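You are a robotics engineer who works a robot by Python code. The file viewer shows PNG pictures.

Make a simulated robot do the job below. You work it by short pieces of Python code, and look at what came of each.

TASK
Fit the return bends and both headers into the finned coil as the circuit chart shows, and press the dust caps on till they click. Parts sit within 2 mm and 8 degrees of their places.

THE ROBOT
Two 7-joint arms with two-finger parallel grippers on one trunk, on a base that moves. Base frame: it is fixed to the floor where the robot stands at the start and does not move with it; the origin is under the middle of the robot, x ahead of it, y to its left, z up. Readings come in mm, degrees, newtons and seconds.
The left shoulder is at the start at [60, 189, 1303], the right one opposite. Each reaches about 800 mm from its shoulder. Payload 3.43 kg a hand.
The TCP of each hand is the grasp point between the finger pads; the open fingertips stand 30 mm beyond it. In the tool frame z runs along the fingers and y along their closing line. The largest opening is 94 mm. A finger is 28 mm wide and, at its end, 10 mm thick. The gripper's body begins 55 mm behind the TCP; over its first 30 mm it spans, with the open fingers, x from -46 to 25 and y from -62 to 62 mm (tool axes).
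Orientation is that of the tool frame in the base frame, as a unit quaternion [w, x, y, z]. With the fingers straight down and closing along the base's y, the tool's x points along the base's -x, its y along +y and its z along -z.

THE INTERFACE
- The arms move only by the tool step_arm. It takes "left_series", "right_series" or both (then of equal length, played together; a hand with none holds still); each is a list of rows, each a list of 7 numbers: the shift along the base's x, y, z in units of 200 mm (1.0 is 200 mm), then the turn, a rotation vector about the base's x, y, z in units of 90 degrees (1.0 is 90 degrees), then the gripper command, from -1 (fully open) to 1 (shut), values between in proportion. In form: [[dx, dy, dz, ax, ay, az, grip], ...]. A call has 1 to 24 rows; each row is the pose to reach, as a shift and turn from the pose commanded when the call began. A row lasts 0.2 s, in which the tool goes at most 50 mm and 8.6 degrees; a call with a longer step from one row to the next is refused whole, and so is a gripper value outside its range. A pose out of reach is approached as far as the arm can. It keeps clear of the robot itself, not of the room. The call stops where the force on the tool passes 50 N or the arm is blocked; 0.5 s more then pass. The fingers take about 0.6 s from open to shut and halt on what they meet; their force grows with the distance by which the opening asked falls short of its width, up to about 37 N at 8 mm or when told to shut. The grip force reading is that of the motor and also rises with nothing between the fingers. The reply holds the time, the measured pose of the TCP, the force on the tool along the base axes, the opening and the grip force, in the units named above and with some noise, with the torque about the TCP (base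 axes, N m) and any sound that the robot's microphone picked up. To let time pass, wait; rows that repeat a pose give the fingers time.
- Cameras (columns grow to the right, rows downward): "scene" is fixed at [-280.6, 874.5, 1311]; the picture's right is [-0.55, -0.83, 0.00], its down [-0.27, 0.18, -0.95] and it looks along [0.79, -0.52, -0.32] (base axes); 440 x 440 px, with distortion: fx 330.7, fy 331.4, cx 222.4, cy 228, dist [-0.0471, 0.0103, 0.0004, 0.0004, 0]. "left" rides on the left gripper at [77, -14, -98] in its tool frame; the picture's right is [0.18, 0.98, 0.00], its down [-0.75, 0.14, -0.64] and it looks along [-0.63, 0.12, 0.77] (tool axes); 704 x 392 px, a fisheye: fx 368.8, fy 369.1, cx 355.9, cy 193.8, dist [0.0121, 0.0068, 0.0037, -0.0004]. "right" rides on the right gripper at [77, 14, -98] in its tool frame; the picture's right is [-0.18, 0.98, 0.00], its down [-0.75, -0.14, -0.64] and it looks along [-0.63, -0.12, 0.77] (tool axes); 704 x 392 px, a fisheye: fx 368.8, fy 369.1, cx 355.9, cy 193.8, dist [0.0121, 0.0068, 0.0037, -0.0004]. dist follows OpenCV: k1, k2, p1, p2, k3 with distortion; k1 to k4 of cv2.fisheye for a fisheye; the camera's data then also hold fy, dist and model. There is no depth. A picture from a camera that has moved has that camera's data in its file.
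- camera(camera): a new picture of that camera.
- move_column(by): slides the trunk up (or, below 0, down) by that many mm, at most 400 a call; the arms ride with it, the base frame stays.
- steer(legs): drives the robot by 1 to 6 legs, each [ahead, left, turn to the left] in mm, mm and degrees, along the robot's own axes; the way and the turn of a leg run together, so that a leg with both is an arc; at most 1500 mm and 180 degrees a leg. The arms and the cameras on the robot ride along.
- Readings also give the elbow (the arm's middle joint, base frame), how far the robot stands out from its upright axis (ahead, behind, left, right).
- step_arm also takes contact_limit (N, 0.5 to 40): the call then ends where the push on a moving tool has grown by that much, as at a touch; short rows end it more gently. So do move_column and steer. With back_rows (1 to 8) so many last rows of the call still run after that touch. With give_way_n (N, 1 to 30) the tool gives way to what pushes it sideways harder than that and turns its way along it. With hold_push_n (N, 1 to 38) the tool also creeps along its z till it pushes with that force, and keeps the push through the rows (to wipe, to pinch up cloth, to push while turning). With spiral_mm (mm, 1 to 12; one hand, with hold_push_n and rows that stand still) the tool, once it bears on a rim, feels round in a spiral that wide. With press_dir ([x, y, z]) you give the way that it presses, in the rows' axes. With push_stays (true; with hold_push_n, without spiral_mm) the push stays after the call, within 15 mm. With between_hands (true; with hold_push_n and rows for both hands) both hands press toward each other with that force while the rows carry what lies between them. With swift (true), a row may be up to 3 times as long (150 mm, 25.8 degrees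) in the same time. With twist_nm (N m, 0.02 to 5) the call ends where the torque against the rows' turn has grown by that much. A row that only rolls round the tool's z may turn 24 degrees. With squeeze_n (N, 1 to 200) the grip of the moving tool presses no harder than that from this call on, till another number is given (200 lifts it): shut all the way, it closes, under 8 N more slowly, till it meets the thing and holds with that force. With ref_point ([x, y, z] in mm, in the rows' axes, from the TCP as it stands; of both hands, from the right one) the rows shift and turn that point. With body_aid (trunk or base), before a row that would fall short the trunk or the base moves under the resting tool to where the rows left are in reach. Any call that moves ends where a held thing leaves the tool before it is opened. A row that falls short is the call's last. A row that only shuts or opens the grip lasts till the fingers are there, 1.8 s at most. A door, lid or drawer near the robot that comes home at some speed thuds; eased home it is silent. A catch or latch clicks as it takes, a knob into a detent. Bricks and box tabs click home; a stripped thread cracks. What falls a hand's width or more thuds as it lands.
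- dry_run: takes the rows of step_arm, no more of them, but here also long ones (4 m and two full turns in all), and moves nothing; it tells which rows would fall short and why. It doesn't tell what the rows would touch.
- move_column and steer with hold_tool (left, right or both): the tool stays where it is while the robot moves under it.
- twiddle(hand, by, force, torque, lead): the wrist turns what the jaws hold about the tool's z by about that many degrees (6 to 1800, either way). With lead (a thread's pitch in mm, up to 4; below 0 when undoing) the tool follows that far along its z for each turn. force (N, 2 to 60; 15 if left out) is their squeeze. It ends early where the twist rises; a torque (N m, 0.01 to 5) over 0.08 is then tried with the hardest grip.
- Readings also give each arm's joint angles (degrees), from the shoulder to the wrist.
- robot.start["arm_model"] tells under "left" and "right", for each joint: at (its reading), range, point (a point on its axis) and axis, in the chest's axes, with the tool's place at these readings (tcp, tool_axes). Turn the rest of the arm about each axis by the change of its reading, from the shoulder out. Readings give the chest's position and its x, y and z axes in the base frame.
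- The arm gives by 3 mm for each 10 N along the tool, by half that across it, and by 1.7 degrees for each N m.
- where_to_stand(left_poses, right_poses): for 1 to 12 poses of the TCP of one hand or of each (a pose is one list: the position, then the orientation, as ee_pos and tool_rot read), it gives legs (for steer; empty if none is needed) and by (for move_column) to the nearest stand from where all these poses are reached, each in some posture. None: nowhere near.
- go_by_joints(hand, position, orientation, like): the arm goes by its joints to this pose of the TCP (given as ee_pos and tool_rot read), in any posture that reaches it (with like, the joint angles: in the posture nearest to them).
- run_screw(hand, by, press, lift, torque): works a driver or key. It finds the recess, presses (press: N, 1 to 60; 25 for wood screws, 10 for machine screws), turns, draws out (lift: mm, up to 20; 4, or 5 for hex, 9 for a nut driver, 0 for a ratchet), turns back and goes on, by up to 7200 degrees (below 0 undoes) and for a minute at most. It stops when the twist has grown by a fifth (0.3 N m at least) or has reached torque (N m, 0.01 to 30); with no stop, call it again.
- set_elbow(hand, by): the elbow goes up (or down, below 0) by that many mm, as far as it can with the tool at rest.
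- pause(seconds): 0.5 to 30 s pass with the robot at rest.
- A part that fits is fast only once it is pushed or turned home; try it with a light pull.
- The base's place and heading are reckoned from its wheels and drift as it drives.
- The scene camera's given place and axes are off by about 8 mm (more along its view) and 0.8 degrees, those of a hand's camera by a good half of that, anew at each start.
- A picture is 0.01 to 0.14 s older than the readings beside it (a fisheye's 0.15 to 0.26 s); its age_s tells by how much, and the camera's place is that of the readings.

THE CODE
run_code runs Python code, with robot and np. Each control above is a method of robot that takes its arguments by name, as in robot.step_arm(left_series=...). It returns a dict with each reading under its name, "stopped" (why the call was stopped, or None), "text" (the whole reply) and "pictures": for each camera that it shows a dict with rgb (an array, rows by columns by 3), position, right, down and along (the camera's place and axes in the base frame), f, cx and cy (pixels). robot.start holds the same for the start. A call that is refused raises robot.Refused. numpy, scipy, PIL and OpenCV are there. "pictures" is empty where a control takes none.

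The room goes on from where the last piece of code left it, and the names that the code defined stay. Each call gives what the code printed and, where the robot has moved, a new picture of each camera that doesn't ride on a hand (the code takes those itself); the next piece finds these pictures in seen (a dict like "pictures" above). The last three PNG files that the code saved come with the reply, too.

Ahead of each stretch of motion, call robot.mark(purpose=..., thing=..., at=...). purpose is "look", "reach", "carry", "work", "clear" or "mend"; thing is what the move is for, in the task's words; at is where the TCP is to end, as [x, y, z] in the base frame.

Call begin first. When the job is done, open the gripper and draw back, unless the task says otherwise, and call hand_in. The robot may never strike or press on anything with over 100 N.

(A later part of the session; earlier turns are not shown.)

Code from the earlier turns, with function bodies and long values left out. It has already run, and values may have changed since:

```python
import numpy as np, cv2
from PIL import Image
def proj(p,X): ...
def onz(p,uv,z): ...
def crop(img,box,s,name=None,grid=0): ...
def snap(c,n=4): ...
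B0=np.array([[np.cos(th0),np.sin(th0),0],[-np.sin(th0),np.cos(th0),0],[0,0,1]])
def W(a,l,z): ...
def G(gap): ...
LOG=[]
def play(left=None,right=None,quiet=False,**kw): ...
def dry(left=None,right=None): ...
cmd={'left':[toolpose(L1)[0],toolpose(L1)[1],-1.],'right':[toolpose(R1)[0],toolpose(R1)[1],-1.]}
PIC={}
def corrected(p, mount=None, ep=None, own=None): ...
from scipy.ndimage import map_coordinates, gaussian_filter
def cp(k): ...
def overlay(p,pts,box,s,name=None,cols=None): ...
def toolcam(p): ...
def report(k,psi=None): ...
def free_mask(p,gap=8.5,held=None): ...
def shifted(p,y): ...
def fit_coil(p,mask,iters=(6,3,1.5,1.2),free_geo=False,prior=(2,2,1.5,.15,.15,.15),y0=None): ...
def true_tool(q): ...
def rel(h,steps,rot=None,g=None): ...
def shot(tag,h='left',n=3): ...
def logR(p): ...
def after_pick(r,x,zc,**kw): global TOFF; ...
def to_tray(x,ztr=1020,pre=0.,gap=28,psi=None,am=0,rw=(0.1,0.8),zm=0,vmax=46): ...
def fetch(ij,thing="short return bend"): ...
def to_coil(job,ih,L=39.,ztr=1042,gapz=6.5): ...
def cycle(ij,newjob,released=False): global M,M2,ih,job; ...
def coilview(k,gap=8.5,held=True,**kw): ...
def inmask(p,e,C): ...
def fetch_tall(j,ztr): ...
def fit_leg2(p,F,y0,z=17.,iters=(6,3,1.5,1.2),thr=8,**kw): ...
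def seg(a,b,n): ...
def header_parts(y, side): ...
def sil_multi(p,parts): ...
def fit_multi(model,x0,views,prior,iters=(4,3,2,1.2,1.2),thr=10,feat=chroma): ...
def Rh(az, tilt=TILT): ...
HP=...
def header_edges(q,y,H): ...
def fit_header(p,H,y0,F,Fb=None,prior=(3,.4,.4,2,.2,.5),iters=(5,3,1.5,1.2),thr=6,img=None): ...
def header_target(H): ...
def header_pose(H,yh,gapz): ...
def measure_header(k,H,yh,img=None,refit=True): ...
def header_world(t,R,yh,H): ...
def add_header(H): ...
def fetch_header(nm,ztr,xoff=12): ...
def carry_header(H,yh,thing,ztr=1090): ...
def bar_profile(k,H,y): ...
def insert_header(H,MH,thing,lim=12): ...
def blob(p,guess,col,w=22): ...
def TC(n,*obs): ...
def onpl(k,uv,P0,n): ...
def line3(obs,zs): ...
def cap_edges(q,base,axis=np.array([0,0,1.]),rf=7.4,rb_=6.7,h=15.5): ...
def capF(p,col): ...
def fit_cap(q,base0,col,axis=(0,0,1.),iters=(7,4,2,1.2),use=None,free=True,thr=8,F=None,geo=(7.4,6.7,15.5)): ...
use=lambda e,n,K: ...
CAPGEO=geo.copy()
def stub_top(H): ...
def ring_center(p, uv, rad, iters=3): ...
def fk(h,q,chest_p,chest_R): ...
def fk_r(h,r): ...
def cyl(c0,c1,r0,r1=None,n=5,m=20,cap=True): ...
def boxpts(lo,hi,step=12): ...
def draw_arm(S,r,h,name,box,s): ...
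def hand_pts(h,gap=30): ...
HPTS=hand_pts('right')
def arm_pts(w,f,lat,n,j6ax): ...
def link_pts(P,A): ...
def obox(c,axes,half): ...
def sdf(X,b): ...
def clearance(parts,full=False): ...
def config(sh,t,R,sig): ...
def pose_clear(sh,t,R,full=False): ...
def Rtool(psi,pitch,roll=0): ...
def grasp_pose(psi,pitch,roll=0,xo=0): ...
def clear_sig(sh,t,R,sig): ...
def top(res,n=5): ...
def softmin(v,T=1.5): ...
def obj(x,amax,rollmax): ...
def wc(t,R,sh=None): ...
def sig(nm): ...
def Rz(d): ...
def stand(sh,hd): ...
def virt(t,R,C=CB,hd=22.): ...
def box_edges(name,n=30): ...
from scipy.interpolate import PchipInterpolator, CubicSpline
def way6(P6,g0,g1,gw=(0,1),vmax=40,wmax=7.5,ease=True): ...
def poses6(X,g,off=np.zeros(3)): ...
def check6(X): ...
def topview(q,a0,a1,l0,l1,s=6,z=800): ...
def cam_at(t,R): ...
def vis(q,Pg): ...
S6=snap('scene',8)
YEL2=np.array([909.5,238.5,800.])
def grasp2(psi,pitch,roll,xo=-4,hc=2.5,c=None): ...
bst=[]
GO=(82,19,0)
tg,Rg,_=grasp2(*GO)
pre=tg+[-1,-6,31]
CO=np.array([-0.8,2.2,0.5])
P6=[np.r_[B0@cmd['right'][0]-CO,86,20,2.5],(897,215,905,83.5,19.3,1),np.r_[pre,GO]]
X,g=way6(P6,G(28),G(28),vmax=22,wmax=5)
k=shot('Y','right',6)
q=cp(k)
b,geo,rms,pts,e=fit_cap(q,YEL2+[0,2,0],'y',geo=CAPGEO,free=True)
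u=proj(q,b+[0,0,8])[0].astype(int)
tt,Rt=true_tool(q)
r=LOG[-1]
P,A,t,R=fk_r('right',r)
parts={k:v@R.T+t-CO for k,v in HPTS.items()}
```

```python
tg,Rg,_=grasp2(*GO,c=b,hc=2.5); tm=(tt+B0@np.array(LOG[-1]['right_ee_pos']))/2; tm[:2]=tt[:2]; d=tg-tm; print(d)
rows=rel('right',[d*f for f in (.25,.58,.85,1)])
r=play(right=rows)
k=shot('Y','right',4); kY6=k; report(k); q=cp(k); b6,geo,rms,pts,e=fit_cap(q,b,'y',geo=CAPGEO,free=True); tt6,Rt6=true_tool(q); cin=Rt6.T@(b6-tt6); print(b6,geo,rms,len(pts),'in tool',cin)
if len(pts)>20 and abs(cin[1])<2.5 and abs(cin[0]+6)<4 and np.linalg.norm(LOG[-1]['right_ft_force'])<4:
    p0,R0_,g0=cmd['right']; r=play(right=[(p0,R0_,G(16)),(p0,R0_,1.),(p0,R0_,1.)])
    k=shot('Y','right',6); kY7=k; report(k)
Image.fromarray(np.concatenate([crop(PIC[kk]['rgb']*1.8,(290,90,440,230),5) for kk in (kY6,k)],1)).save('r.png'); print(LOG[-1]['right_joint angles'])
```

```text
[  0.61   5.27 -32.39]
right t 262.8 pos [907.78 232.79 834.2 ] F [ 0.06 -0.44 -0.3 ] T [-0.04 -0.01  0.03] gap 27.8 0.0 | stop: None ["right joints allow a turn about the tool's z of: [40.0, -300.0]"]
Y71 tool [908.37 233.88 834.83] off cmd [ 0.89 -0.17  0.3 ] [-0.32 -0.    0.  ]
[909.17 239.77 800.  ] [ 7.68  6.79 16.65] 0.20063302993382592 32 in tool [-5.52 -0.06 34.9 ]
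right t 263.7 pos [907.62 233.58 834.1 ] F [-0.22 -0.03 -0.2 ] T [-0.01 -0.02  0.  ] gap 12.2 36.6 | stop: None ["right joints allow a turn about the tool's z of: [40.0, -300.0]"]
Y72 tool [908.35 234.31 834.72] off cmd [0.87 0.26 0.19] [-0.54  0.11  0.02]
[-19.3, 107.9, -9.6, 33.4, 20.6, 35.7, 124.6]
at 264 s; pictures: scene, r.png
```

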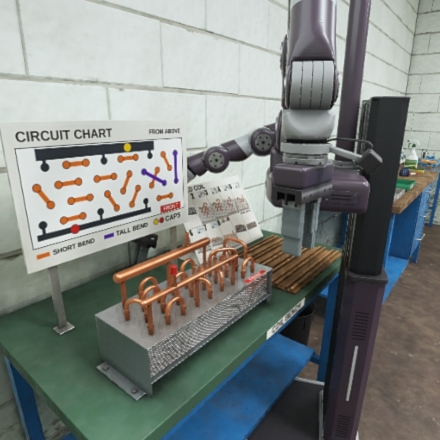

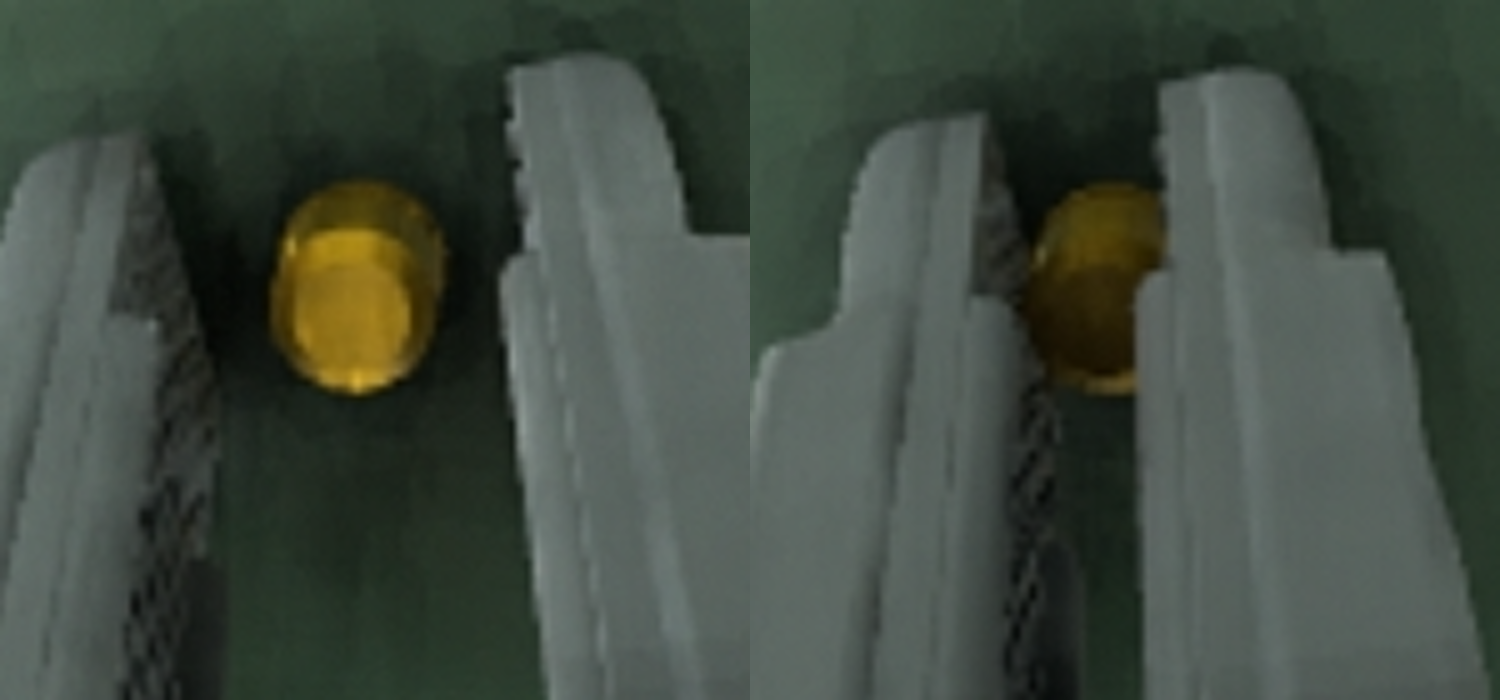

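```python
tt7,Rt7=true_tool(cp(kY7)); AXT=Rt7.T@np.array([0,0,1.]); print(AXT,np.degrees(np.arcsin(AXT[:2])))
useR=lambda e,n,K:(e[:,0]>350)&(e[:,0]<np.where(K==0,371,365))
qt=toolcam(PIC[kY7]); CIN,geo,rms,pts,e=fit_cap(qt,cin,'y',axis=AXT,use=useR,free=False,geo=np.array([7.6,6.8,16.6]),iters=(3,2,1.2)); print(CIN,rms,len(pts))
overlay(dict(qt,rgb=qt['rgb']*2),[pts,e],(330,115,395,180),12,'r2.png')
HP0=dict(HPTS); HPTS=dict(HP0); HPTS['fing']=np.r_[HP0['fing']*[1,.8,1],[[x,y,36] for x in(-13,2) for y in(-7,7)]]
STUB=stub_top(HP['thick']); print(STUB)
PS=120.; Rs=Rtool(PS,19,0); back=-10*np.array([np.cos(np.radians(PS)),np.sin(np.radians(PS)),0]); hov=STUB+[0,0,30]+back-Rs@CIN; print(hov)
st=B0@cmd['right'][0]-CO
P6=[np.r_[st,GO],(904,224,880,83,19,0.3),(890,207,945,84.5,19,1.5),(878,190,1020,86,19,2),(864,150,1085,89,19,2),(835,70,1108,96,19,1),(775,22,1112,105,19,0),(700,55,1112,113,19,0),(625,180,1110,118,19,0),np.r_[hov,PS,19,0]]
X,g=way6(P6,1.,1.,vmax=34,wmax=6); check6(X); print(len(X)); print(dry(right=poses6(X,g,CO)+poses6([np.r_[hov-back-[0,0,56],PS,19,0]],[1.],CO)))
```

```text
[ 0.32 -0.   -0.95] [18.45 -0.03]
[-5.63  0.49 34.86] 0.34914378046317435 12
[ 566.47  339.52 1038.41]
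[ 574.05  325.4  1103.2 ]
[907.3 229.7 848.6  82.3  19.    0.1] [('fore0', 'chart', 18.2), ('yoke', 'sheet', 18.9), ('body', 'wall', 20.5)] [28.0, 44.0]
[904.4 224.6 877.4  82.9  19.    0.3] [('fore0', 'chart', 18.3), ('body', 'wall', 23.1), ('yoke', 'sheet', 24.5)] [28.0, 48.0]
[898.5 216.8 908.2  83.7  19.    0.8] [('fore0', 'chart', 20.9), ('wrist', 'sheet', 27.1), ('body', 'wall', 28.4)] [28.0, 52.0]
[891.4 208.6 938.5  84.4  19.    1.4] [('fore0', 'chart', 24.3), ('fore', 'chart', 32.9), ('body', 'wall', 34.8)] [28.0, 54.0]
[885.5 201.9 969.5  85.   19.    1.8] [('fore0', 'chart', 29.3), ('fore', 'chart', 35.4), ('body', 'sheet', 38.4)] [28.0, 54.0]
[ 880.8  195.3 1000.8   85.6   19.     1.9] [('body', 'sheet', 37.2), ('fore', 'chart', 38.7), ('body', 'wall', 44.3)] [28.0, 54.0]
[ 876.1  185.7 1032.1   86.3   19.     2. ] [('body', 'sheet', 38.4), ('fore', 'chart', 43.6), ('body', 'post', 44.6)] [28.0, 52.0]
[ 870.5  171.1 1061.2   87.4   19.     2.1] [('body', 'post', 40.0), ('body', 'sheet', 41.0), ('body', 'chart', 48.4)] [28.0, 52.0]
[ 864.3  151.  1084.2   88.9   19.     2. ] [('body', 'post', 39.4), ('body', 'chart', 43.5), ('fing', 'sheet', 55.2)] [28.0, 52.0]
[ 857.2  125.8 1098.1   90.9   19.     1.8] [('body', 'chart', 36.5), ('fing', 'sheet', 39.6), ('body', 'post', 54.2)] [28.0, 54.0]
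[ 848.    97.9 1105.    93.2   19.     1.4] [('fing', 'sheet', 26.8), ('body', 'chart', 39.2), ('fing', 'chart', 54.2)] [30.0, 56.0]
[ 835.2   70.3 1108.    96.    19.     1. ] [('fing', 'sheet', 36.4), ('cam', 'chart', 56.0), ('fing', 'chart', 56.2)] [32.0, 60.0]
[ 817.6   46.1 1109.9   99.    19.     0.6] [('cam', 'chart', 37.1), ('fing', 'sheet', 52.2), ('fing', 'chart', 67.5)] [32.0, 62.0]
[ 795.9   28.8 1111.3  102.3   19.     0.2] [('cam', 'chart', 33.6), ('fing', 'sheet', 71.5), ('fing', 'chart', 80.4)] [34.0, 66.0]
[ 770.9   21.7 1112.1  105.5   19.    -0. ] [('cam', 'chart', 34.0), ('fing', 'chart', 80.9), ('cam', 'post', 85.9)] [34.0, 68.0]
[ 744.1   26.6 1112.3  108.6   19.    -0.1] [('cam', 'chart', 28.9), ('fing', 'chart', 74.3), ('cam', 'post', 82.3)] [34.0, 72.0]
[ 717.6   40.8 1112.2  111.3   19.    -0. ] [('cam', 'chart', 42.9), ('body', 'chart', 64.0), ('fing', 'chart', 68.2)] [34.0, 72.0]
[ 693.5   61.3 1111.9  113.6   19.     0. ] [('body', 'chart', 47.9), ('cam', 'chart', 59.2), ('fing', 'chart', 67.6)] [32.0, 74.0]
[ 673.1   85.6 1111.7  115.2   19.     0. ] [('body', 'chart', 47.2), ('cam', 'chart', 70.6), ('flange', 'chart', 71.3)] [32.0, 72.0]
[ 655.9  112.7 1111.4  116.4   19.     0. ] [('body', 'chart', 50.6), ('wrist', 'chart', 58.9), ('flange', 'chart', 67.9)] [30.0, 72.0]
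[ 641.2  141.8 1110.9  117.3   19.     0. ] [('body', 'chart', 49.9), ('wrist', 'chart', 62.0), ('flange', 'chart', 67.1)] [28.0, 70.0]
[ 628.2  172.  1110.2  117.9   19.     0. ] [('body', 'chart', 53.3), ('wrist', 'chart', 56.3), ('fing', 'coil', 71.0)] [28.0, 66.0]
[ 616.3  202.5 1109.2  118.4   19.    -0. ] [('body', 'chart', 65.1), ('wrist', 'chart', 65.6), ('fing', 'coil', 66.5)] [28.0, 64.0]
[ 605.1  233.2 1108.   118.8   19.    -0. ] [('fing', 'coil', 63.8), ('body', 'chart', 76.4), ('wrist', 'chart', 76.9)] [28.0, 60.0]
[ 594.5  263.9 1106.5  119.2   19.    -0. ] [('fing', 'stub', 51.6), ('fing', 'coil', 62.2), ('body', 'chart', 87.1)] [28.0, 56.0]
[ 584.2  294.6 1104.9  119.6   19.    -0. ] [('fing', 'stub', 30.2), ('fing', 'coil', 60.6), ('body', 'chart', 97.5)] [28.0, 52.0]
[ 577.4  315.1 1103.8  119.9   19.    -0. ] [('fing', 'stub', 22.5), ('fing', 'coil', 59.5), ('body', 'chart', 104.4)] [28.0, 50.0]
[ 574.1  325.4 1103.2  120.    19.     0. ] [('fing', 'stub', 20.9), ('fing', 'coil', 58.9), ('body', 'chart', 107.8)] [28.0, 48.0]
28
every row is in reach
at 264 s; pictures: scene, r2.png
```

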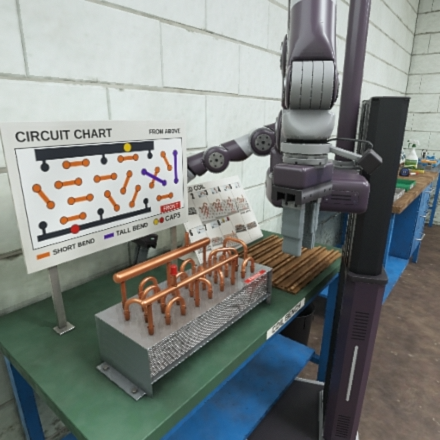

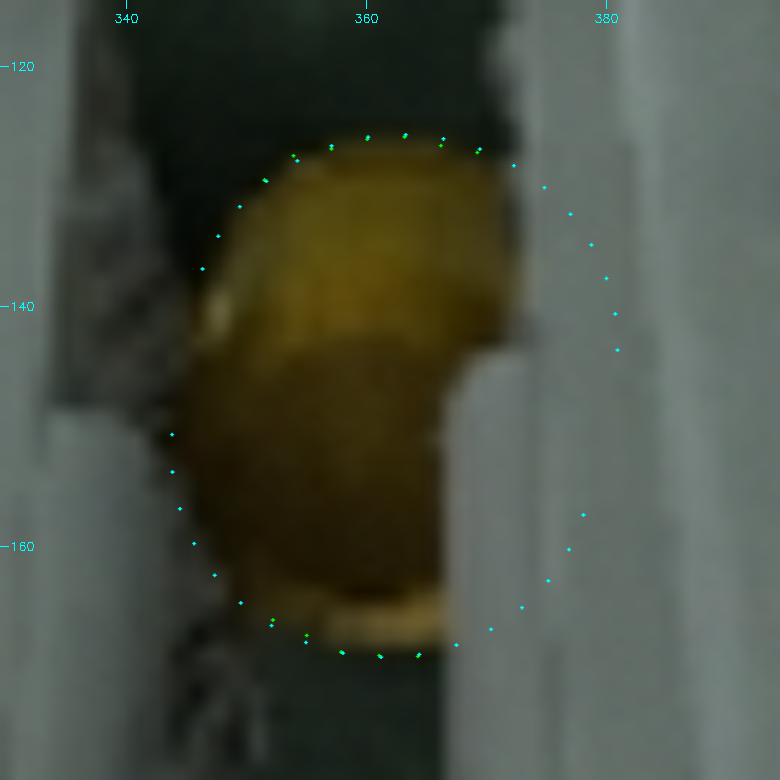

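```python
qs=corrected(S6); print(proj(qs,[STUB,STUB-[0,13.5,0]]))
P6=np.array(P6,float); P6[5,:3]=(833,66,1110); P6[6,:3]=(775,18,1113); P6[7,:3]=(698,52,1112)
vseg=np.array([27,32,38,42,40,40,42,48,46.]); s=np.r_[0,np.cumsum(np.linalg.norm(np.diff(P6[:,:3],axis=0),axis=1)/vseg)]
sl=np.r_[0,np.cumsum(np.linalg.norm(np.diff(P6[:,:3],axis=0),axis=1))]; f=CubicSpline(sl,P6,bc_type='natural')
n=24; v=np.minimum(1,np.minimum(np.arange(1,n+1)/2.2,np.arange(n,0,-1)/3.)); u=np.cumsum(v)/v.sum(); X=f(PchipInterpolator(s,sl)(u*s[-1])); g=np.ones(n)
print(np.round(np.linalg.norm(np.diff(np.r_[P6[:1],X][:,:3],axis=0),axis=1))); cl=[min(wc(x[:3],Rtool(*x[3:]))[0].values()) for x in X]; print(np.round(cl))
d=dry(right=poses6(X,g,CO)); print(d)
if min(cl)>17 and 'every row' in d:
    robot.mark(purpose='carry',thing='yellow dust cap',at=[float(x) for x in np.round(W(*(hov+CO)))])
    r=play(right=poses6(X,g,CO))
    k=shot('Y','right',8); kY8=k; report(k); crop(PIC[k]['rgb'],(0,0,704,392),2,'r.png'); print(LOG[-1]['right_joint angles'])
    q=cp(k); overlay(q,[proj(q,[STUB,STUB-[0,13.5,0]])],(315,60,415,190),8,'r2.png')
```

```text
[[186.45 231.92]
 [190.1  230.59]]
[11. 22. 27. 29. 31. 33. 36. 39. 39. 36. 37. 39. 38. 35. 37. 43. 44. 45. 44. 43. 42. 42. 28. 14.]
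[18. 17. 19. 22. 26. 35. 38. 38. 39. 36. 28. 45. 35. 37. 36. 54. 51. 53. 52. 66. 63. 35. 24. 21.]
every row is in reach
right t 269.3 pos [ 572.52  326.61 1103.4 ] F [ 0.44 -0.89 -0.4 ] T [ 0.01  0.01 -0.01] gap 12.2 36.7 | stop: None ["right joints allow a turn about the tool's z of: [50.0, -290.0]"]
Y73 tool [ 572.97  327.91 1103.66] off cmd [-0.28  0.32 -0.05] [-0.   -0.26  0.01]
[-54.8, 49.8, -3.8, 92.9, 26.3, 29.3, 115.7]
at 269 s; pictures: scene, r.png, r2.png
```

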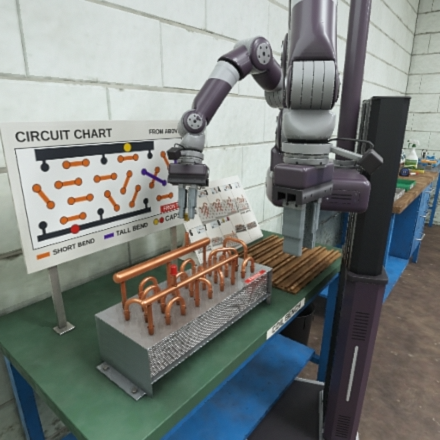

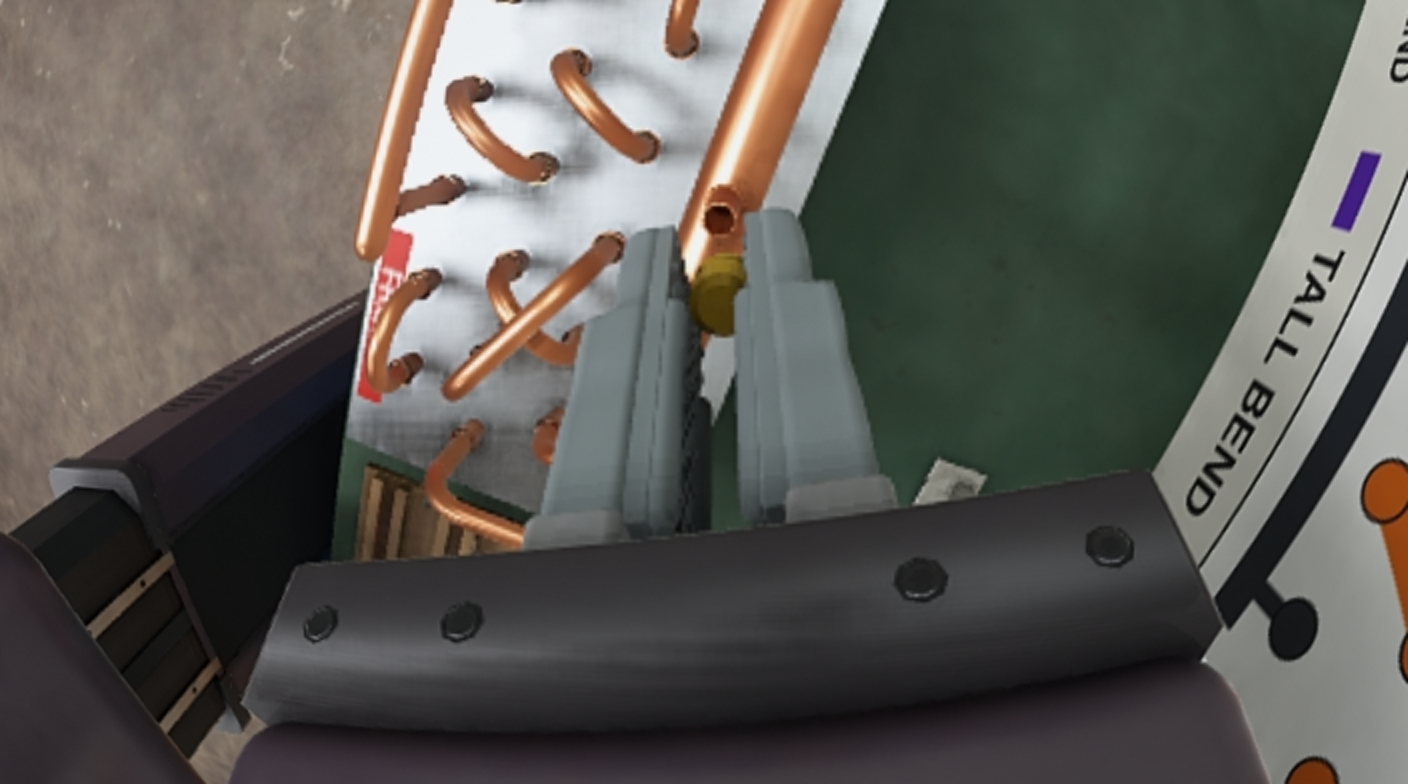

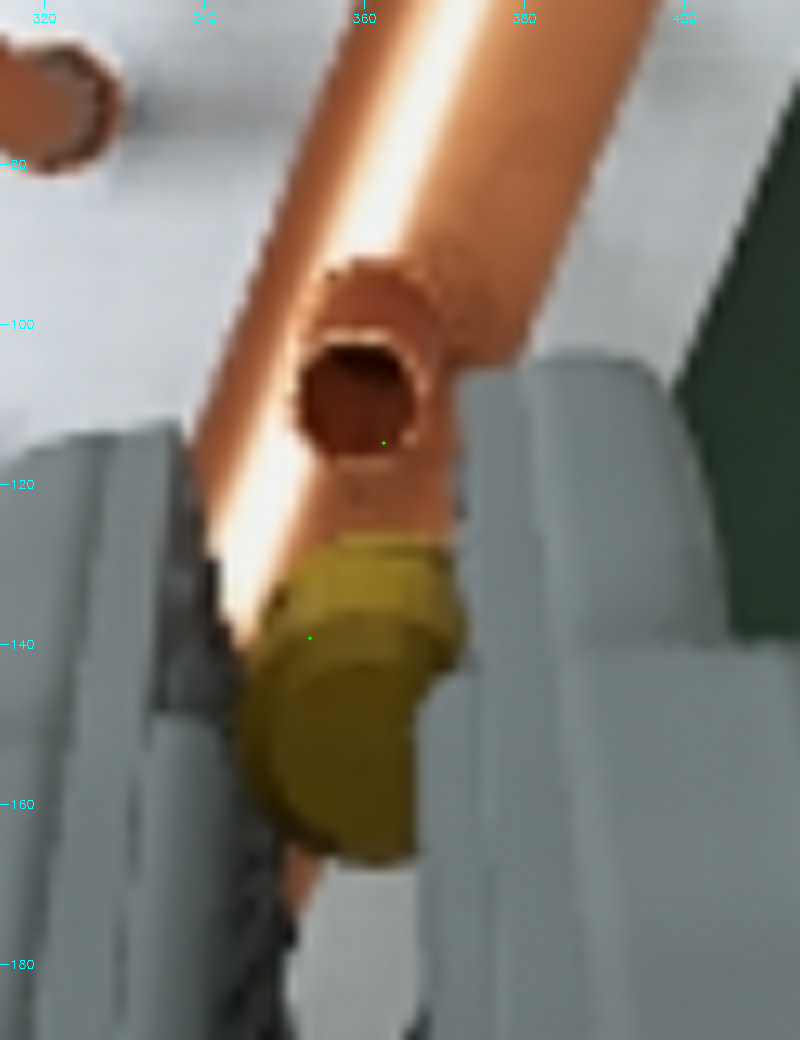

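```python
def Fy(p):
    im=gaussian_filter(p['rgb'],(.4,.4,0)); return (im[...,1]-im[...,2])/(im.sum(2)+15)*200
for kk,us in ((kY6,None),(kY7,useR),(kY8,useR)):
    qt=toolcam(PIC[kk]); c_,geo,rms,pts,e=fit_cap(qt,CIN,'y',axis=AXT,use=us,free=(kk==kY6),geo=CAPGEO if kk==kY6 else geo6,iters=(3,2,1.2),F=Fy(qt),thr=3)
    if kk==kY6: geo6=geo.copy()
    print(kk,c_,geo,rms,len(pts))
CIN8=c_
q=cp(kY8); c,rr,n=ring_center(q,(359,109.5),(7.3,7.3)); print(c,rr,n)
st0=np.ravel(onz(q,c,STUB[2])); tt,Rt=true_tool(q); capb=tt+Rt@CIN8; print('stub',st0,'cap',capb,'axis',np.degrees(np.arcsin((Rt@AXT)[:2])),'delta',st0-capb)
t_=np.linspace(0,2*np.pi,24,endpoint=False)
overlay(q,[pts,e,c+np.c_[np.cos(t_),np.sin(t_)]*rr],(335,85,390,175),12,'r2.png')
try:
    y=fit_coil(q,free_mask(PIC[kY8],12.2),prior=(4,4,1.5,.4,.4,.4)); print(y)
except Exception as ex: print('coil fit',ex)
S7=snap('scene',10); qs=corrected(S7); overlay(qs,[proj(qs,[st0,capb,STUB])],(165,195,210,255),16,'s.png')
```

```text
],
       [237.8 ,  49.57],
       [238.76,  50.02],
       [239.69,  49.84],
       [242.29,  48.81],
       [244.46,  47.31],
       [245.8 ,  44.67],
       [244.64,  42.  ],
       [242.92,  40.09]]), array([[ 0.28, -0.96],
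       [ 0.  , -1.  ],
       [-0.27, -0.96],
       [-0.52, -0.86],
       [-0.72, -0.7 ],
       [-0.87, -0.5 ],
       [-0.96, -0.28],
       [-1.  , -0.04],
       [-0.98,  0.2 ],
       [-0.9 ,  0.44],
       [-0.75,  0.66],
       [-0.54,  0.84],
       [-0.29,  0.96],
       [-0.01,  1.  ],
       [ 0.26,  0.97],
       [ 0.05, -1.  ],
       [ 0.05, -1.  ],
       [ 0.05, -1.  ],
       [ 0.03,  1.  ],
       [ 0.03,  1.  ],
       [ 0.03,  1.  ],
       [ 0.5 ,  0.86],
       [ 0.86,  0.51],
       [ 1.  ,  0.05],
       [ 0.9 , -0.44],
       [ 0.54, -0.84]]), array([ True, False, False, False, False,  True, False, False, False, False, False, False, False, False, False, False, False,  True, False, False, False, False, False,
       False, False,  True])), ((3, 6), array([[448.84, 303.31, 930.21],
       [447.17, 302.52, 930.21],
       [445.75, 301.32, 930.21],
       [444.7 , 299.79, 930.21],
       [444.08, 298.04, 930.21],
       [443.93, 296.2 , 930.21],
       [444.27, 294.37, 930.21],
       [445.06, 292.7 , 930.21],
       [446.27, 291.29, 930.21],
       [447.79, 290.24, 930.21],
       [449.54, 289.62, 930.21],
       [451.39, 289.47, 930.21],
       [453.21, 289.8 , 930.21],
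       [454.88, 290.6 , 930.21],
       [456.29, 291.8 , 930.21],
       [448.36, 300.67, 920.46],
       [448.36, 300.67, 918.21],
       [448.36, 300.67, 915.96],
       [453.69, 292.44, 920.46],
       [453.69, 292.44, 918.21],
       [453.69, 292.44, 915.96],
       [455.39, 294.33, 915.21],
       [455.92, 296.81, 915.21],
       [455.14, 299.22, 915.21],
       [453.25, 300.92, 915.21],
       [450.77, 301.45, 915.21]]), array([[219.4 ,  87.07],
       [217.64,  87.56],
       [216.13,  88.53],
       [214.8 ,  89.75],
       [213.65,  91.25],
       [211.82,  92.87],
       [211.3 ,  95.17],
       [213.29,  97.04],
       [212.56,  99.73],
       [214.31, 101.29],
       [216.36, 102.13],
       [218.39, 102.25],
       [220.15, 102.36],
       [221.89, 102.16],
       [223.99, 102.12],
       [222.48,  87.52],
       [223.53,  87.4 ],
       [224.85,  88.27],
       [225.97,  99.34],
       [226.69,  98.26],
       [227.61,  97.79],
       [229.97,  96.28],
       [231.78,  94.1 ],
       [231.16,  91.25],
       [229.57,  89.12],
       [227.41,  88.14]]), array([[-0.03, -1.  ],
       [-0.32, -0.95],
       [-0.57, -0.82],
       [-0.77, -0.64],
       [-0.91, -0.42],
       [-0.98, -0.19],
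       [-1.  ,  0.05],
       [-0.96,  0.28],
       [-0.86,  0.5 ],
       [-0.71,  0.7 ],
       [-0.51,  0.86],
       [-0.26,  0.97],
       [ 0.02,  1.  ],
       [ 0.3 ,  0.95],
       [ 0.56,  0.83],
       [-0.27, -0.96],
       [-0.27, -0.96],
       [-0.27, -0.96],
       [ 0.34,  0.94],
       [ 0.34,  0.94],
       [ 0.34,  0.94],
       [ 0.76,  0.66],
       [ 0.98,  0.2 ],
       [ 0.96, -0.28],
       [ 0.71, -0.7 ],
       [ 0.25, -0.97]]), array([ True,  True, False, False,  True, False, False, False, False, False,  True,  True, False,  True,  True, False,  True, False, False,  True,  True,  True, False,
        True,  True, False])), ((3, 7), array([[446.79, 258.45, 930.21],
       [445.33, 257.3 , 930.21],
       [444.23, 255.81, 930.21],
       [443.54, 254.09, 930.21],
       [443.33, 252.25, 930.21],
       [443.6 , 250.41, 930.21],
       [444.33, 248.71, 930.21],
       [445.49, 247.26, 930.21],
       [446.97, 246.15, 930.21],
       [448.7 , 245.47, 930.21],
       [450.54, 245.26, 930.21],
       [452.37, 245.53, 930.21],
       [454.07, 246.26, 930.21],
       [455.53, 247.41, 930.21],
       [456.63, 248.9 , 930.21],
       [446.91, 255.77, 920.46],
       [446.91, 255.77, 918.21],
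       [446.91, 255.77, 915.96],
       [453.95, 248.94, 920.46],
       [453.95, 248.94, 918.21],
       [453.95, 248.94, 915.96],
       [455.18, 251.16, 915.21],
       [455.14, 253.7 , 915.21],
       [453.84, 255.87, 915.21],
       [451.63, 257.11, 915.21],
       [449.09, 257.07, 915.21]]), array([[206.11, 135.14],
       [204.68, 136.1 ],
       [203.86, 137.56],
       [201.12, 137.94],
       [200.5 , 140.01],
       [200.51, 142.2 ],
       [200.93, 144.36],
       [202.99, 145.72],
       [202.82, 148.43],
       [205.08, 149.08],
       [207.06, 149.31],
       [208.76, 149.36],
       [210.31, 149.16],
       [211.78, 148.68],
       [213.05, 147.73],
       [209.83, 134.63],
       [210.99, 134.3 ],
       [212.3 , 134.28],
       [215.48, 144.61],
       [216.34, 143.79],
       [217.19, 142.97],
       [219.14, 141.12],
       [220.03, 138.66],
       [219.11, 136.04],
       [217.12, 134.29],
       [214.82, 134.  ]]), array([[-0.25, -0.97],
       [-0.52, -0.85],
       [-0.75, -0.66],
       [-0.9 , -0.43],
       [-0.98, -0.18],
       [-1.  ,  0.06],
       [-0.96,  0.29],
       [-0.87,  0.5 ],
       [-0.73,  0.68],
       [-0.55,  0.83],
       [-0.32,  0.95],
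       [-0.06,  1.  ],
       [ 0.23,  0.97],
       [ 0.51,  0.86],
       [ 0.74,  0.68],
       [-0.49, -0.87],
       [-0.49, -0.87],
       [-0.49, -0.87],
       [ 0.54,  0.84],
       [ 0.54,  0.84],
       [ 0.54,  0.84],
       [ 0.89,  0.45],
       [ 1.  , -0.04],
       [ 0.87, -0.49],
       [ 0.55, -0.84],
       [ 0.04, -1.  ]]), array([ True,  True, False, False, False, False, False, False, False, False,  True, False, False, False, False, False,  True,  True, False,  True,  True,  True,  True,
        True,  True,  True])), ((3, 8), array([[445.3 , 213.62, 930.21],
       [444.04, 212.26, 930.21],
       [443.18, 210.62, 930.21],
       [442.76, 208.81, 930.21],
       [442.83, 206.96, 930.21],
       [443.38, 205.19, 930.21],
       [444.37, 203.62, 930.21],
       [445.73, 202.36, 930.21],
       [447.37, 201.5 , 930.21],
       [449.17, 201.08, 930.21],
       [451.03, 201.15, 930.21],
       [452.8 , 201.7 , 930.21],
       [454.37, 202.69, 930.21],
       [455.63, 204.05, 930.21],
       [456.49, 205.68, 930.21],
       [445.84, 210.99, 920.46],
       [445.84, 210.99, 918.21],
       [445.84, 210.99, 915.96],
       [453.83, 205.32, 920.46],
       [453.83, 205.32, 918.21],
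       [453.83, 205.32, 915.96],
       [454.71, 207.7 , 915.21],
       [454.29, 210.2 , 915.21],
       [452.67, 212.15, 915.21],
       [450.29, 213.03, 915.21],
       [447.79, 212.61, 915.21]]), array([[195.97, 179.46],
       [195.22, 181.03],
       [194.5 , 182.13],
       [193.49, 183.25],
       [192.03, 184.83],
       [192.27, 186.81],
       [194.54, 187.97],
       [195.46, 189.4 ],
       [196.55, 190.71],
       [197.22, 193.09],
       [199.23, 193.04],
       [200.92, 192.95],
       [202.39, 192.45],
       [203.49, 191.5 ],
       [204.36, 190.41],
       [200.32, 178.37],
       [201.55, 177.87],
       [202.68, 177.26],
       [206.67, 186.4 ],
       [207.63, 185.56],
       [208.58, 184.74],
       [210.11, 182.68],
       [210.59, 180.21],
       [209.2 , 177.89],
       [207.05, 176.52],
       [204.85, 176.34]]), array([[-0.38, -0.92],
       [-0.65, -0.76],
       [-0.85, -0.52],
       [-0.97, -0.26],
       [-1.  , -0.  ],
       [-0.97,  0.23],
       [-0.9 ,  0.44],
       [-0.78,  0.62],
       [-0.63,  0.78],
       [-0.44,  0.9 ],
       [-0.2 ,  0.98],
       [ 0.07,  1.  ],
       [ 0.36,  0.93],
       [ 0.63,  0.77],
       [ 0.84,  0.54],
       [-0.62, -0.78],
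       [-0.62, -0.78],
       [-0.62, -0.78],
       [ 0.66,  0.75],
       [ 0.66,  0.75],
       [ 0.66,  0.75],
       [ 0.96,  0.28],
       [ 0.98, -0.22],
       [ 0.78, -0.62],
       [ 0.43, -0.9 ],
       [-0.09, -1.  ]]), array([ True, False, False, False, False, False, False, False, False, False,  True,  True,  True, False, False,  True,  True,  True,  True,  True,  True,  True,  True,
        True,  True,  True]))], {'rm': 7.1, 'rb': 4.9, 'h': 15.0})
at 269 s; pictures: r2.png, s.png
```

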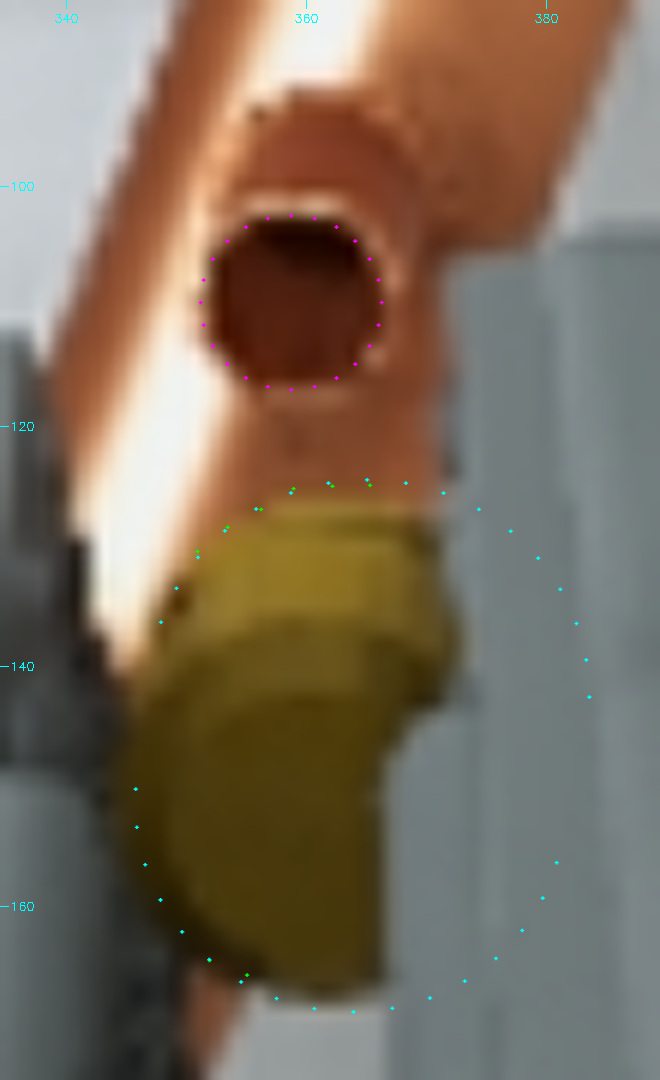

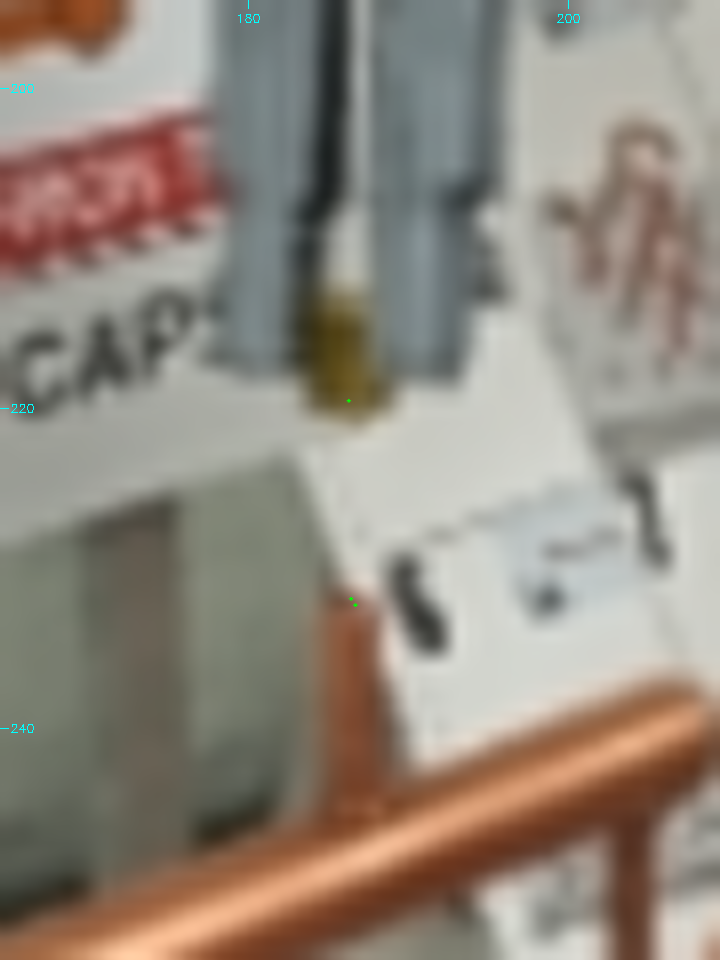

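```python
lum=lambda p:gaussian_filter(p['rgb'].mean(2),.4)
qt=toolcam(PIC[kY6]); c6,geoL,rms,pts,e=fit_cap(qt,cin,'y',axis=AXT,free=True,geo=CAPGEO,iters=(3,2,1.2),F=gaussian_filter(qt['rgb'][...,0],.4),thr=3); print('open',c6,geoL,rms,len(pts))
qt=toolcam(PIC[kY8]); useL=lambda e,n,K:np.where(K==0,(e[:,0]>347)&(e[:,0]<369),(e[:,0]>350)&(e[:,0]<365.5))
c8,geo,rms,pts,e=fit_cap(qt,c6,'y',axis=AXT,use=useL,free=False,geo=geoL,iters=(2.5,2,1.2),F=-gaussian_filter(qt['rgb'][...,2],.4),thr=3); print('held',c8,rms,len(pts))
q=cp(kY8); tt,Rt=true_tool(q)
print('ring',c,rr,n)
print('coil fit',y[0],y[1] if np.ndim(y[1])==0 else '',len(y))
q2=shifted(q,y[0]); tt2,Rt2=true_tool(q2)
for nm,qq,t_,R_ in (('odo',q,tt,Rt),('coil',q2,tt2,Rt2)):
    s_=np.ravel(onz(qq,c,STUB[2])); cb=t_+R_@c8; print(nm,'stub',s_,'cap',cb,'delta',s_-cb,'axis',np.degrees(np.arcsin((R_@AXT)[:2])))
overlay(q,[pts,e],(335,115,390,175),14,'r2.png')
```

```text
open [-5.16  0.1  35.02] [ 7.12  6.48 16.66] 0.18607561532161035 34
held [-5.39  0.2  34.94] 0.35737694911120804 9
ring [358.77 109.71] [7.54 7.26] 24
coil fit [ 0.54 -0.67  1.16 -0.24 -0.47 -0.47] 0.3429525095011392 5
odo stub [ 563.82  341.34 1038.41] cap [ 570.17  333.45 1068.85] delta [ -6.35   7.89 -30.44] axis [-0.01 -0.49]
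coil stub [ 565.64  339.7  1038.41] cap [ 571.66  332.09 1070.22] delta [ -6.02   7.61 -31.81] axis [-0.49 -0.25]
at 269 s; pictures: r2.png
```

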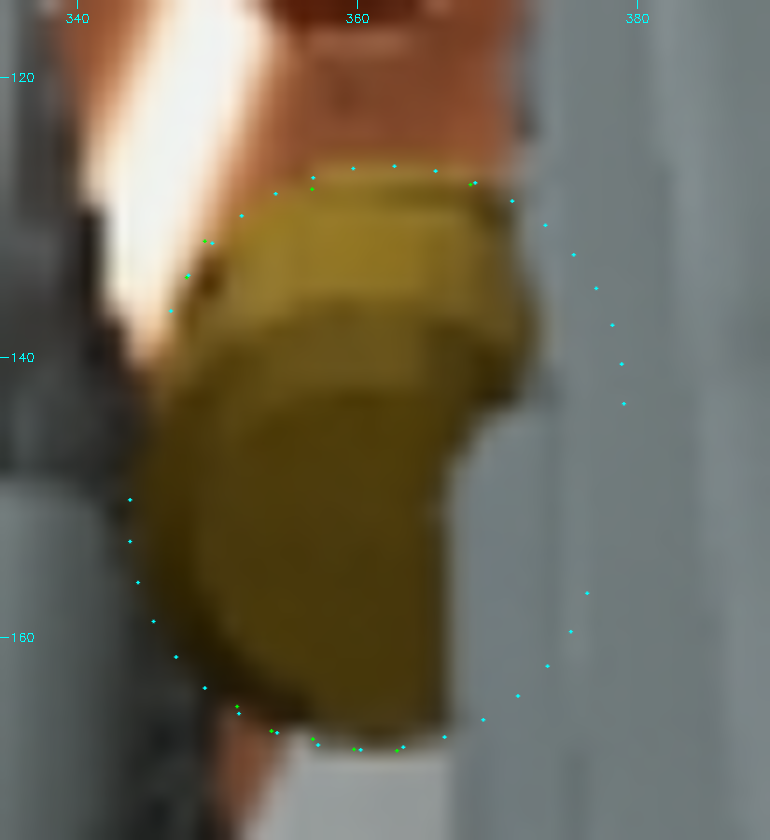

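```python
CIN=np.array([-5.35,0.2,34.95]); D=np.array([-6.25,7.8,-30.8+4])
robot.mark(purpose='carry',thing='yellow dust cap',at=[float(x) for x in np.round(cmd['right'][0]+B0.T@(D-[0,0,18]))])
y8=y[0]; ee8=B0@np.array(LOG[-1]['right_ee_pos'])
r=play(right=rel('right',[D*[.45,.45,.2],D*[.85,.85,.55],D*[1,1,.85],D]))
k=shot('Y','right',8); kY9=k; report(k)
q=cp(k); y9=fit_coil(q,free_mask(PIC[k],12.2),prior=(4,4,1.5,.4,.4,.4),y0=y8); print(y9[0],y9[1])
for nm,qa,qb in (('odo',cp(kY8),q),('coil',shifted(cp(kY8),y8),shifted(q,y9[0]))):
    s_=np.ravel(onz(qa,c,STUB[2])); t_,R_=true_tool(qb); cb=t_+R_@CIN; print(nm,'delta',s_-cb,'axis',np.degrees(np.arcsin((R_@AXT)[:2])))
print('ee moved',B0@np.array(LOG[-1]['right_ee_pos'])-ee8-D)
# the stub's foot on the bar, as predicted from the earlier picture
s_=np.ravel(onz(cp(kY8),c,STUB[2])); th=np.linspace(0,2*np.pi,24,endpoint=False); ring=lambda z,r_:s_*[1,1,0]+np.c_[r_*np.cos(th),r_*np.sin(th),np.full(24,z)]
Image.fromarray(np.concatenate([overlay(qq,[proj(qq,ring(1004.5,4.8)),proj(qq,ring(STUB[2],4.8))],(325,70,405,180),9) for qq in (cp(kY8),q)],1)).save('r2.png')
S8=snap('scene',10); crop(S8['rgb'],(165,205,210,255),16,'s.png')
```

```text
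right t 270.5 pos [ 567.19  335.89 1076.8 ] F [ 0.6   0.54 -0.1 ] T [-0.   -0.03 -0.01] gap 12.2 36.7 | stop: None ["right joints allow a turn about the tool's z of: [50.0, -290.0]"]
Y74 tool [ 568.34  334.77 1076.67] off cmd [ 1.34 -0.62 -0.24] [-0.   -0.34 -0.02]
[ 1.14  0.33  3.51 -0.1  -0.22 -0.4 ] 0.31284229084526355
odo delta [-1.75  0.99 -3.46] axis [-0.09 -0.49]
coil delta [-1.4  -0.65 -7.06] axis [-0.32 -0.39]
ee moved [0.92 1.47 0.2 ]
at 270 s; pictures: scene, r2.png, s.png
```

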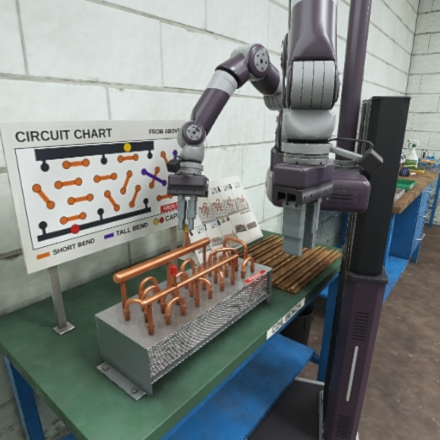

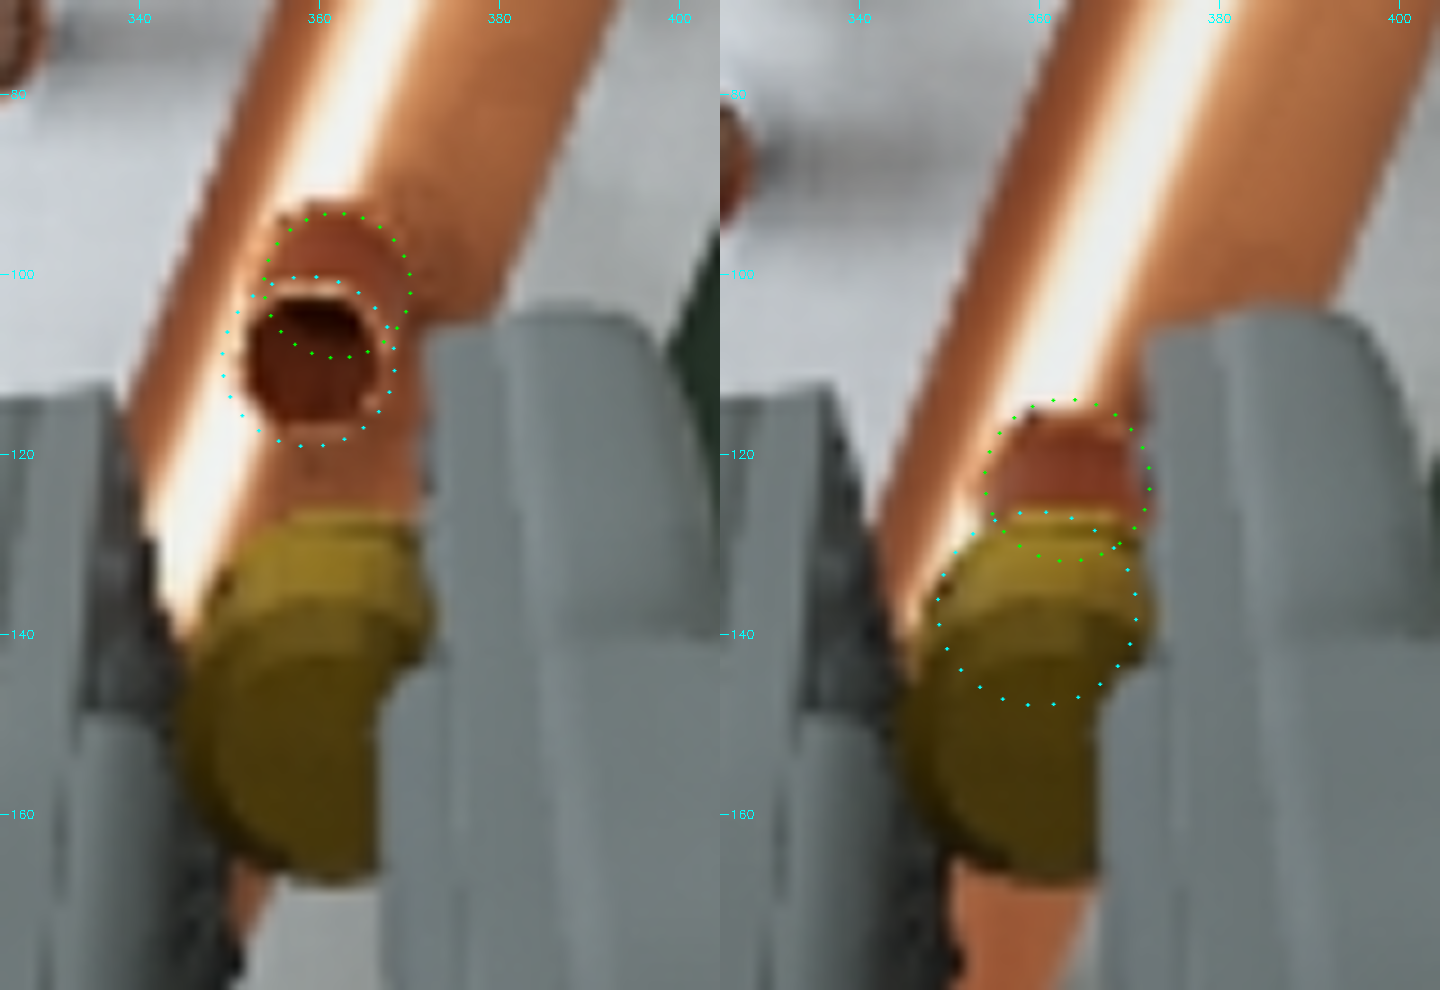

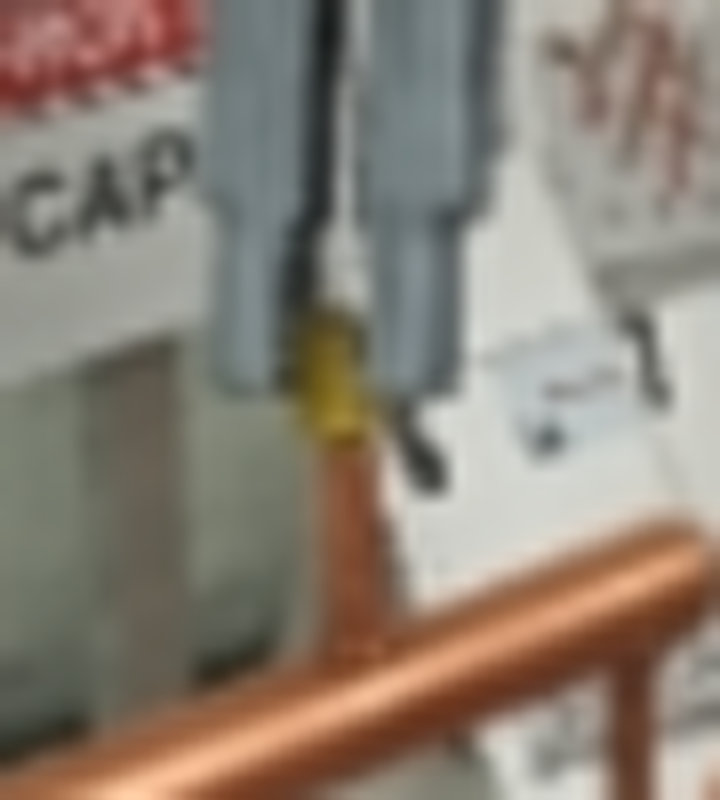

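```python
dl=np.array([-1.25,-0.45,0])
robot.mark(purpose='work',thing='yellow dust cap',at=[float(x) for x in np.round(cmd['right'][0]+B0.T@(dl-[0,0,18]))])
z9=LOG[-1]['right_ee_pos'][2]; cmd9=[cmd['right'][0].copy(),cmd['right'][1].copy(),1.]
r=play(right=rel('right',[dl+[0,0,-z] for z in (0.5,2,4,6.5,9.5,12.5,15.5,18.5,21)]),contact_limit=6)
print(LOG[-1]['text'][:60].replace('\n',' | '), [l for l in LOG[-1]['text'].split('\n') if 'heard' in l], 'down',z9-LOG[-1]['right_ee_pos'][2])
k=shot('Y','right',6); kY10=k; report(k)
S9=snap('scene',10)
Image.fromarray(np.concatenate([crop(PIC[k]['rgb'],(325,80,405,180),8),crop(S9['rgb'],(165,205,210,255),16)],1)).save('r2.png')
```

```text
right t 272.9 pos [ 566.81  335.38 1060.5 ] F [ 0.38 -0.13 -1.4 ] T [-0.04 -0.05  0.01] gap 12.2 37.1 | stop: stopped in row 9 (right hand): the force on the tool changed by as much as was asked; the commanded pose now lies on the row's line, as far along as the tool got ["right joints allow a turn about the tool's z of: [50.0, -290.0]", 'heard: snap', "stopped in row 9 (right hand): the force on the tool changed by as much as was asked; the commanded pose now lies on the row's line, as far along as the tool got"]
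t: 272.9 | left_ee_pos: [53.5, 496.5, 1149.5] | left_tool_rot: [ ['heard: snap'] down 16.299999999999955
Y75 tool [ 566.43  335.19 1059.71] off cmd [-0.38 -0.19 -0.79] [-0.2  -0.28  0.03]
at 273 s; pictures: scene, r2.png
```

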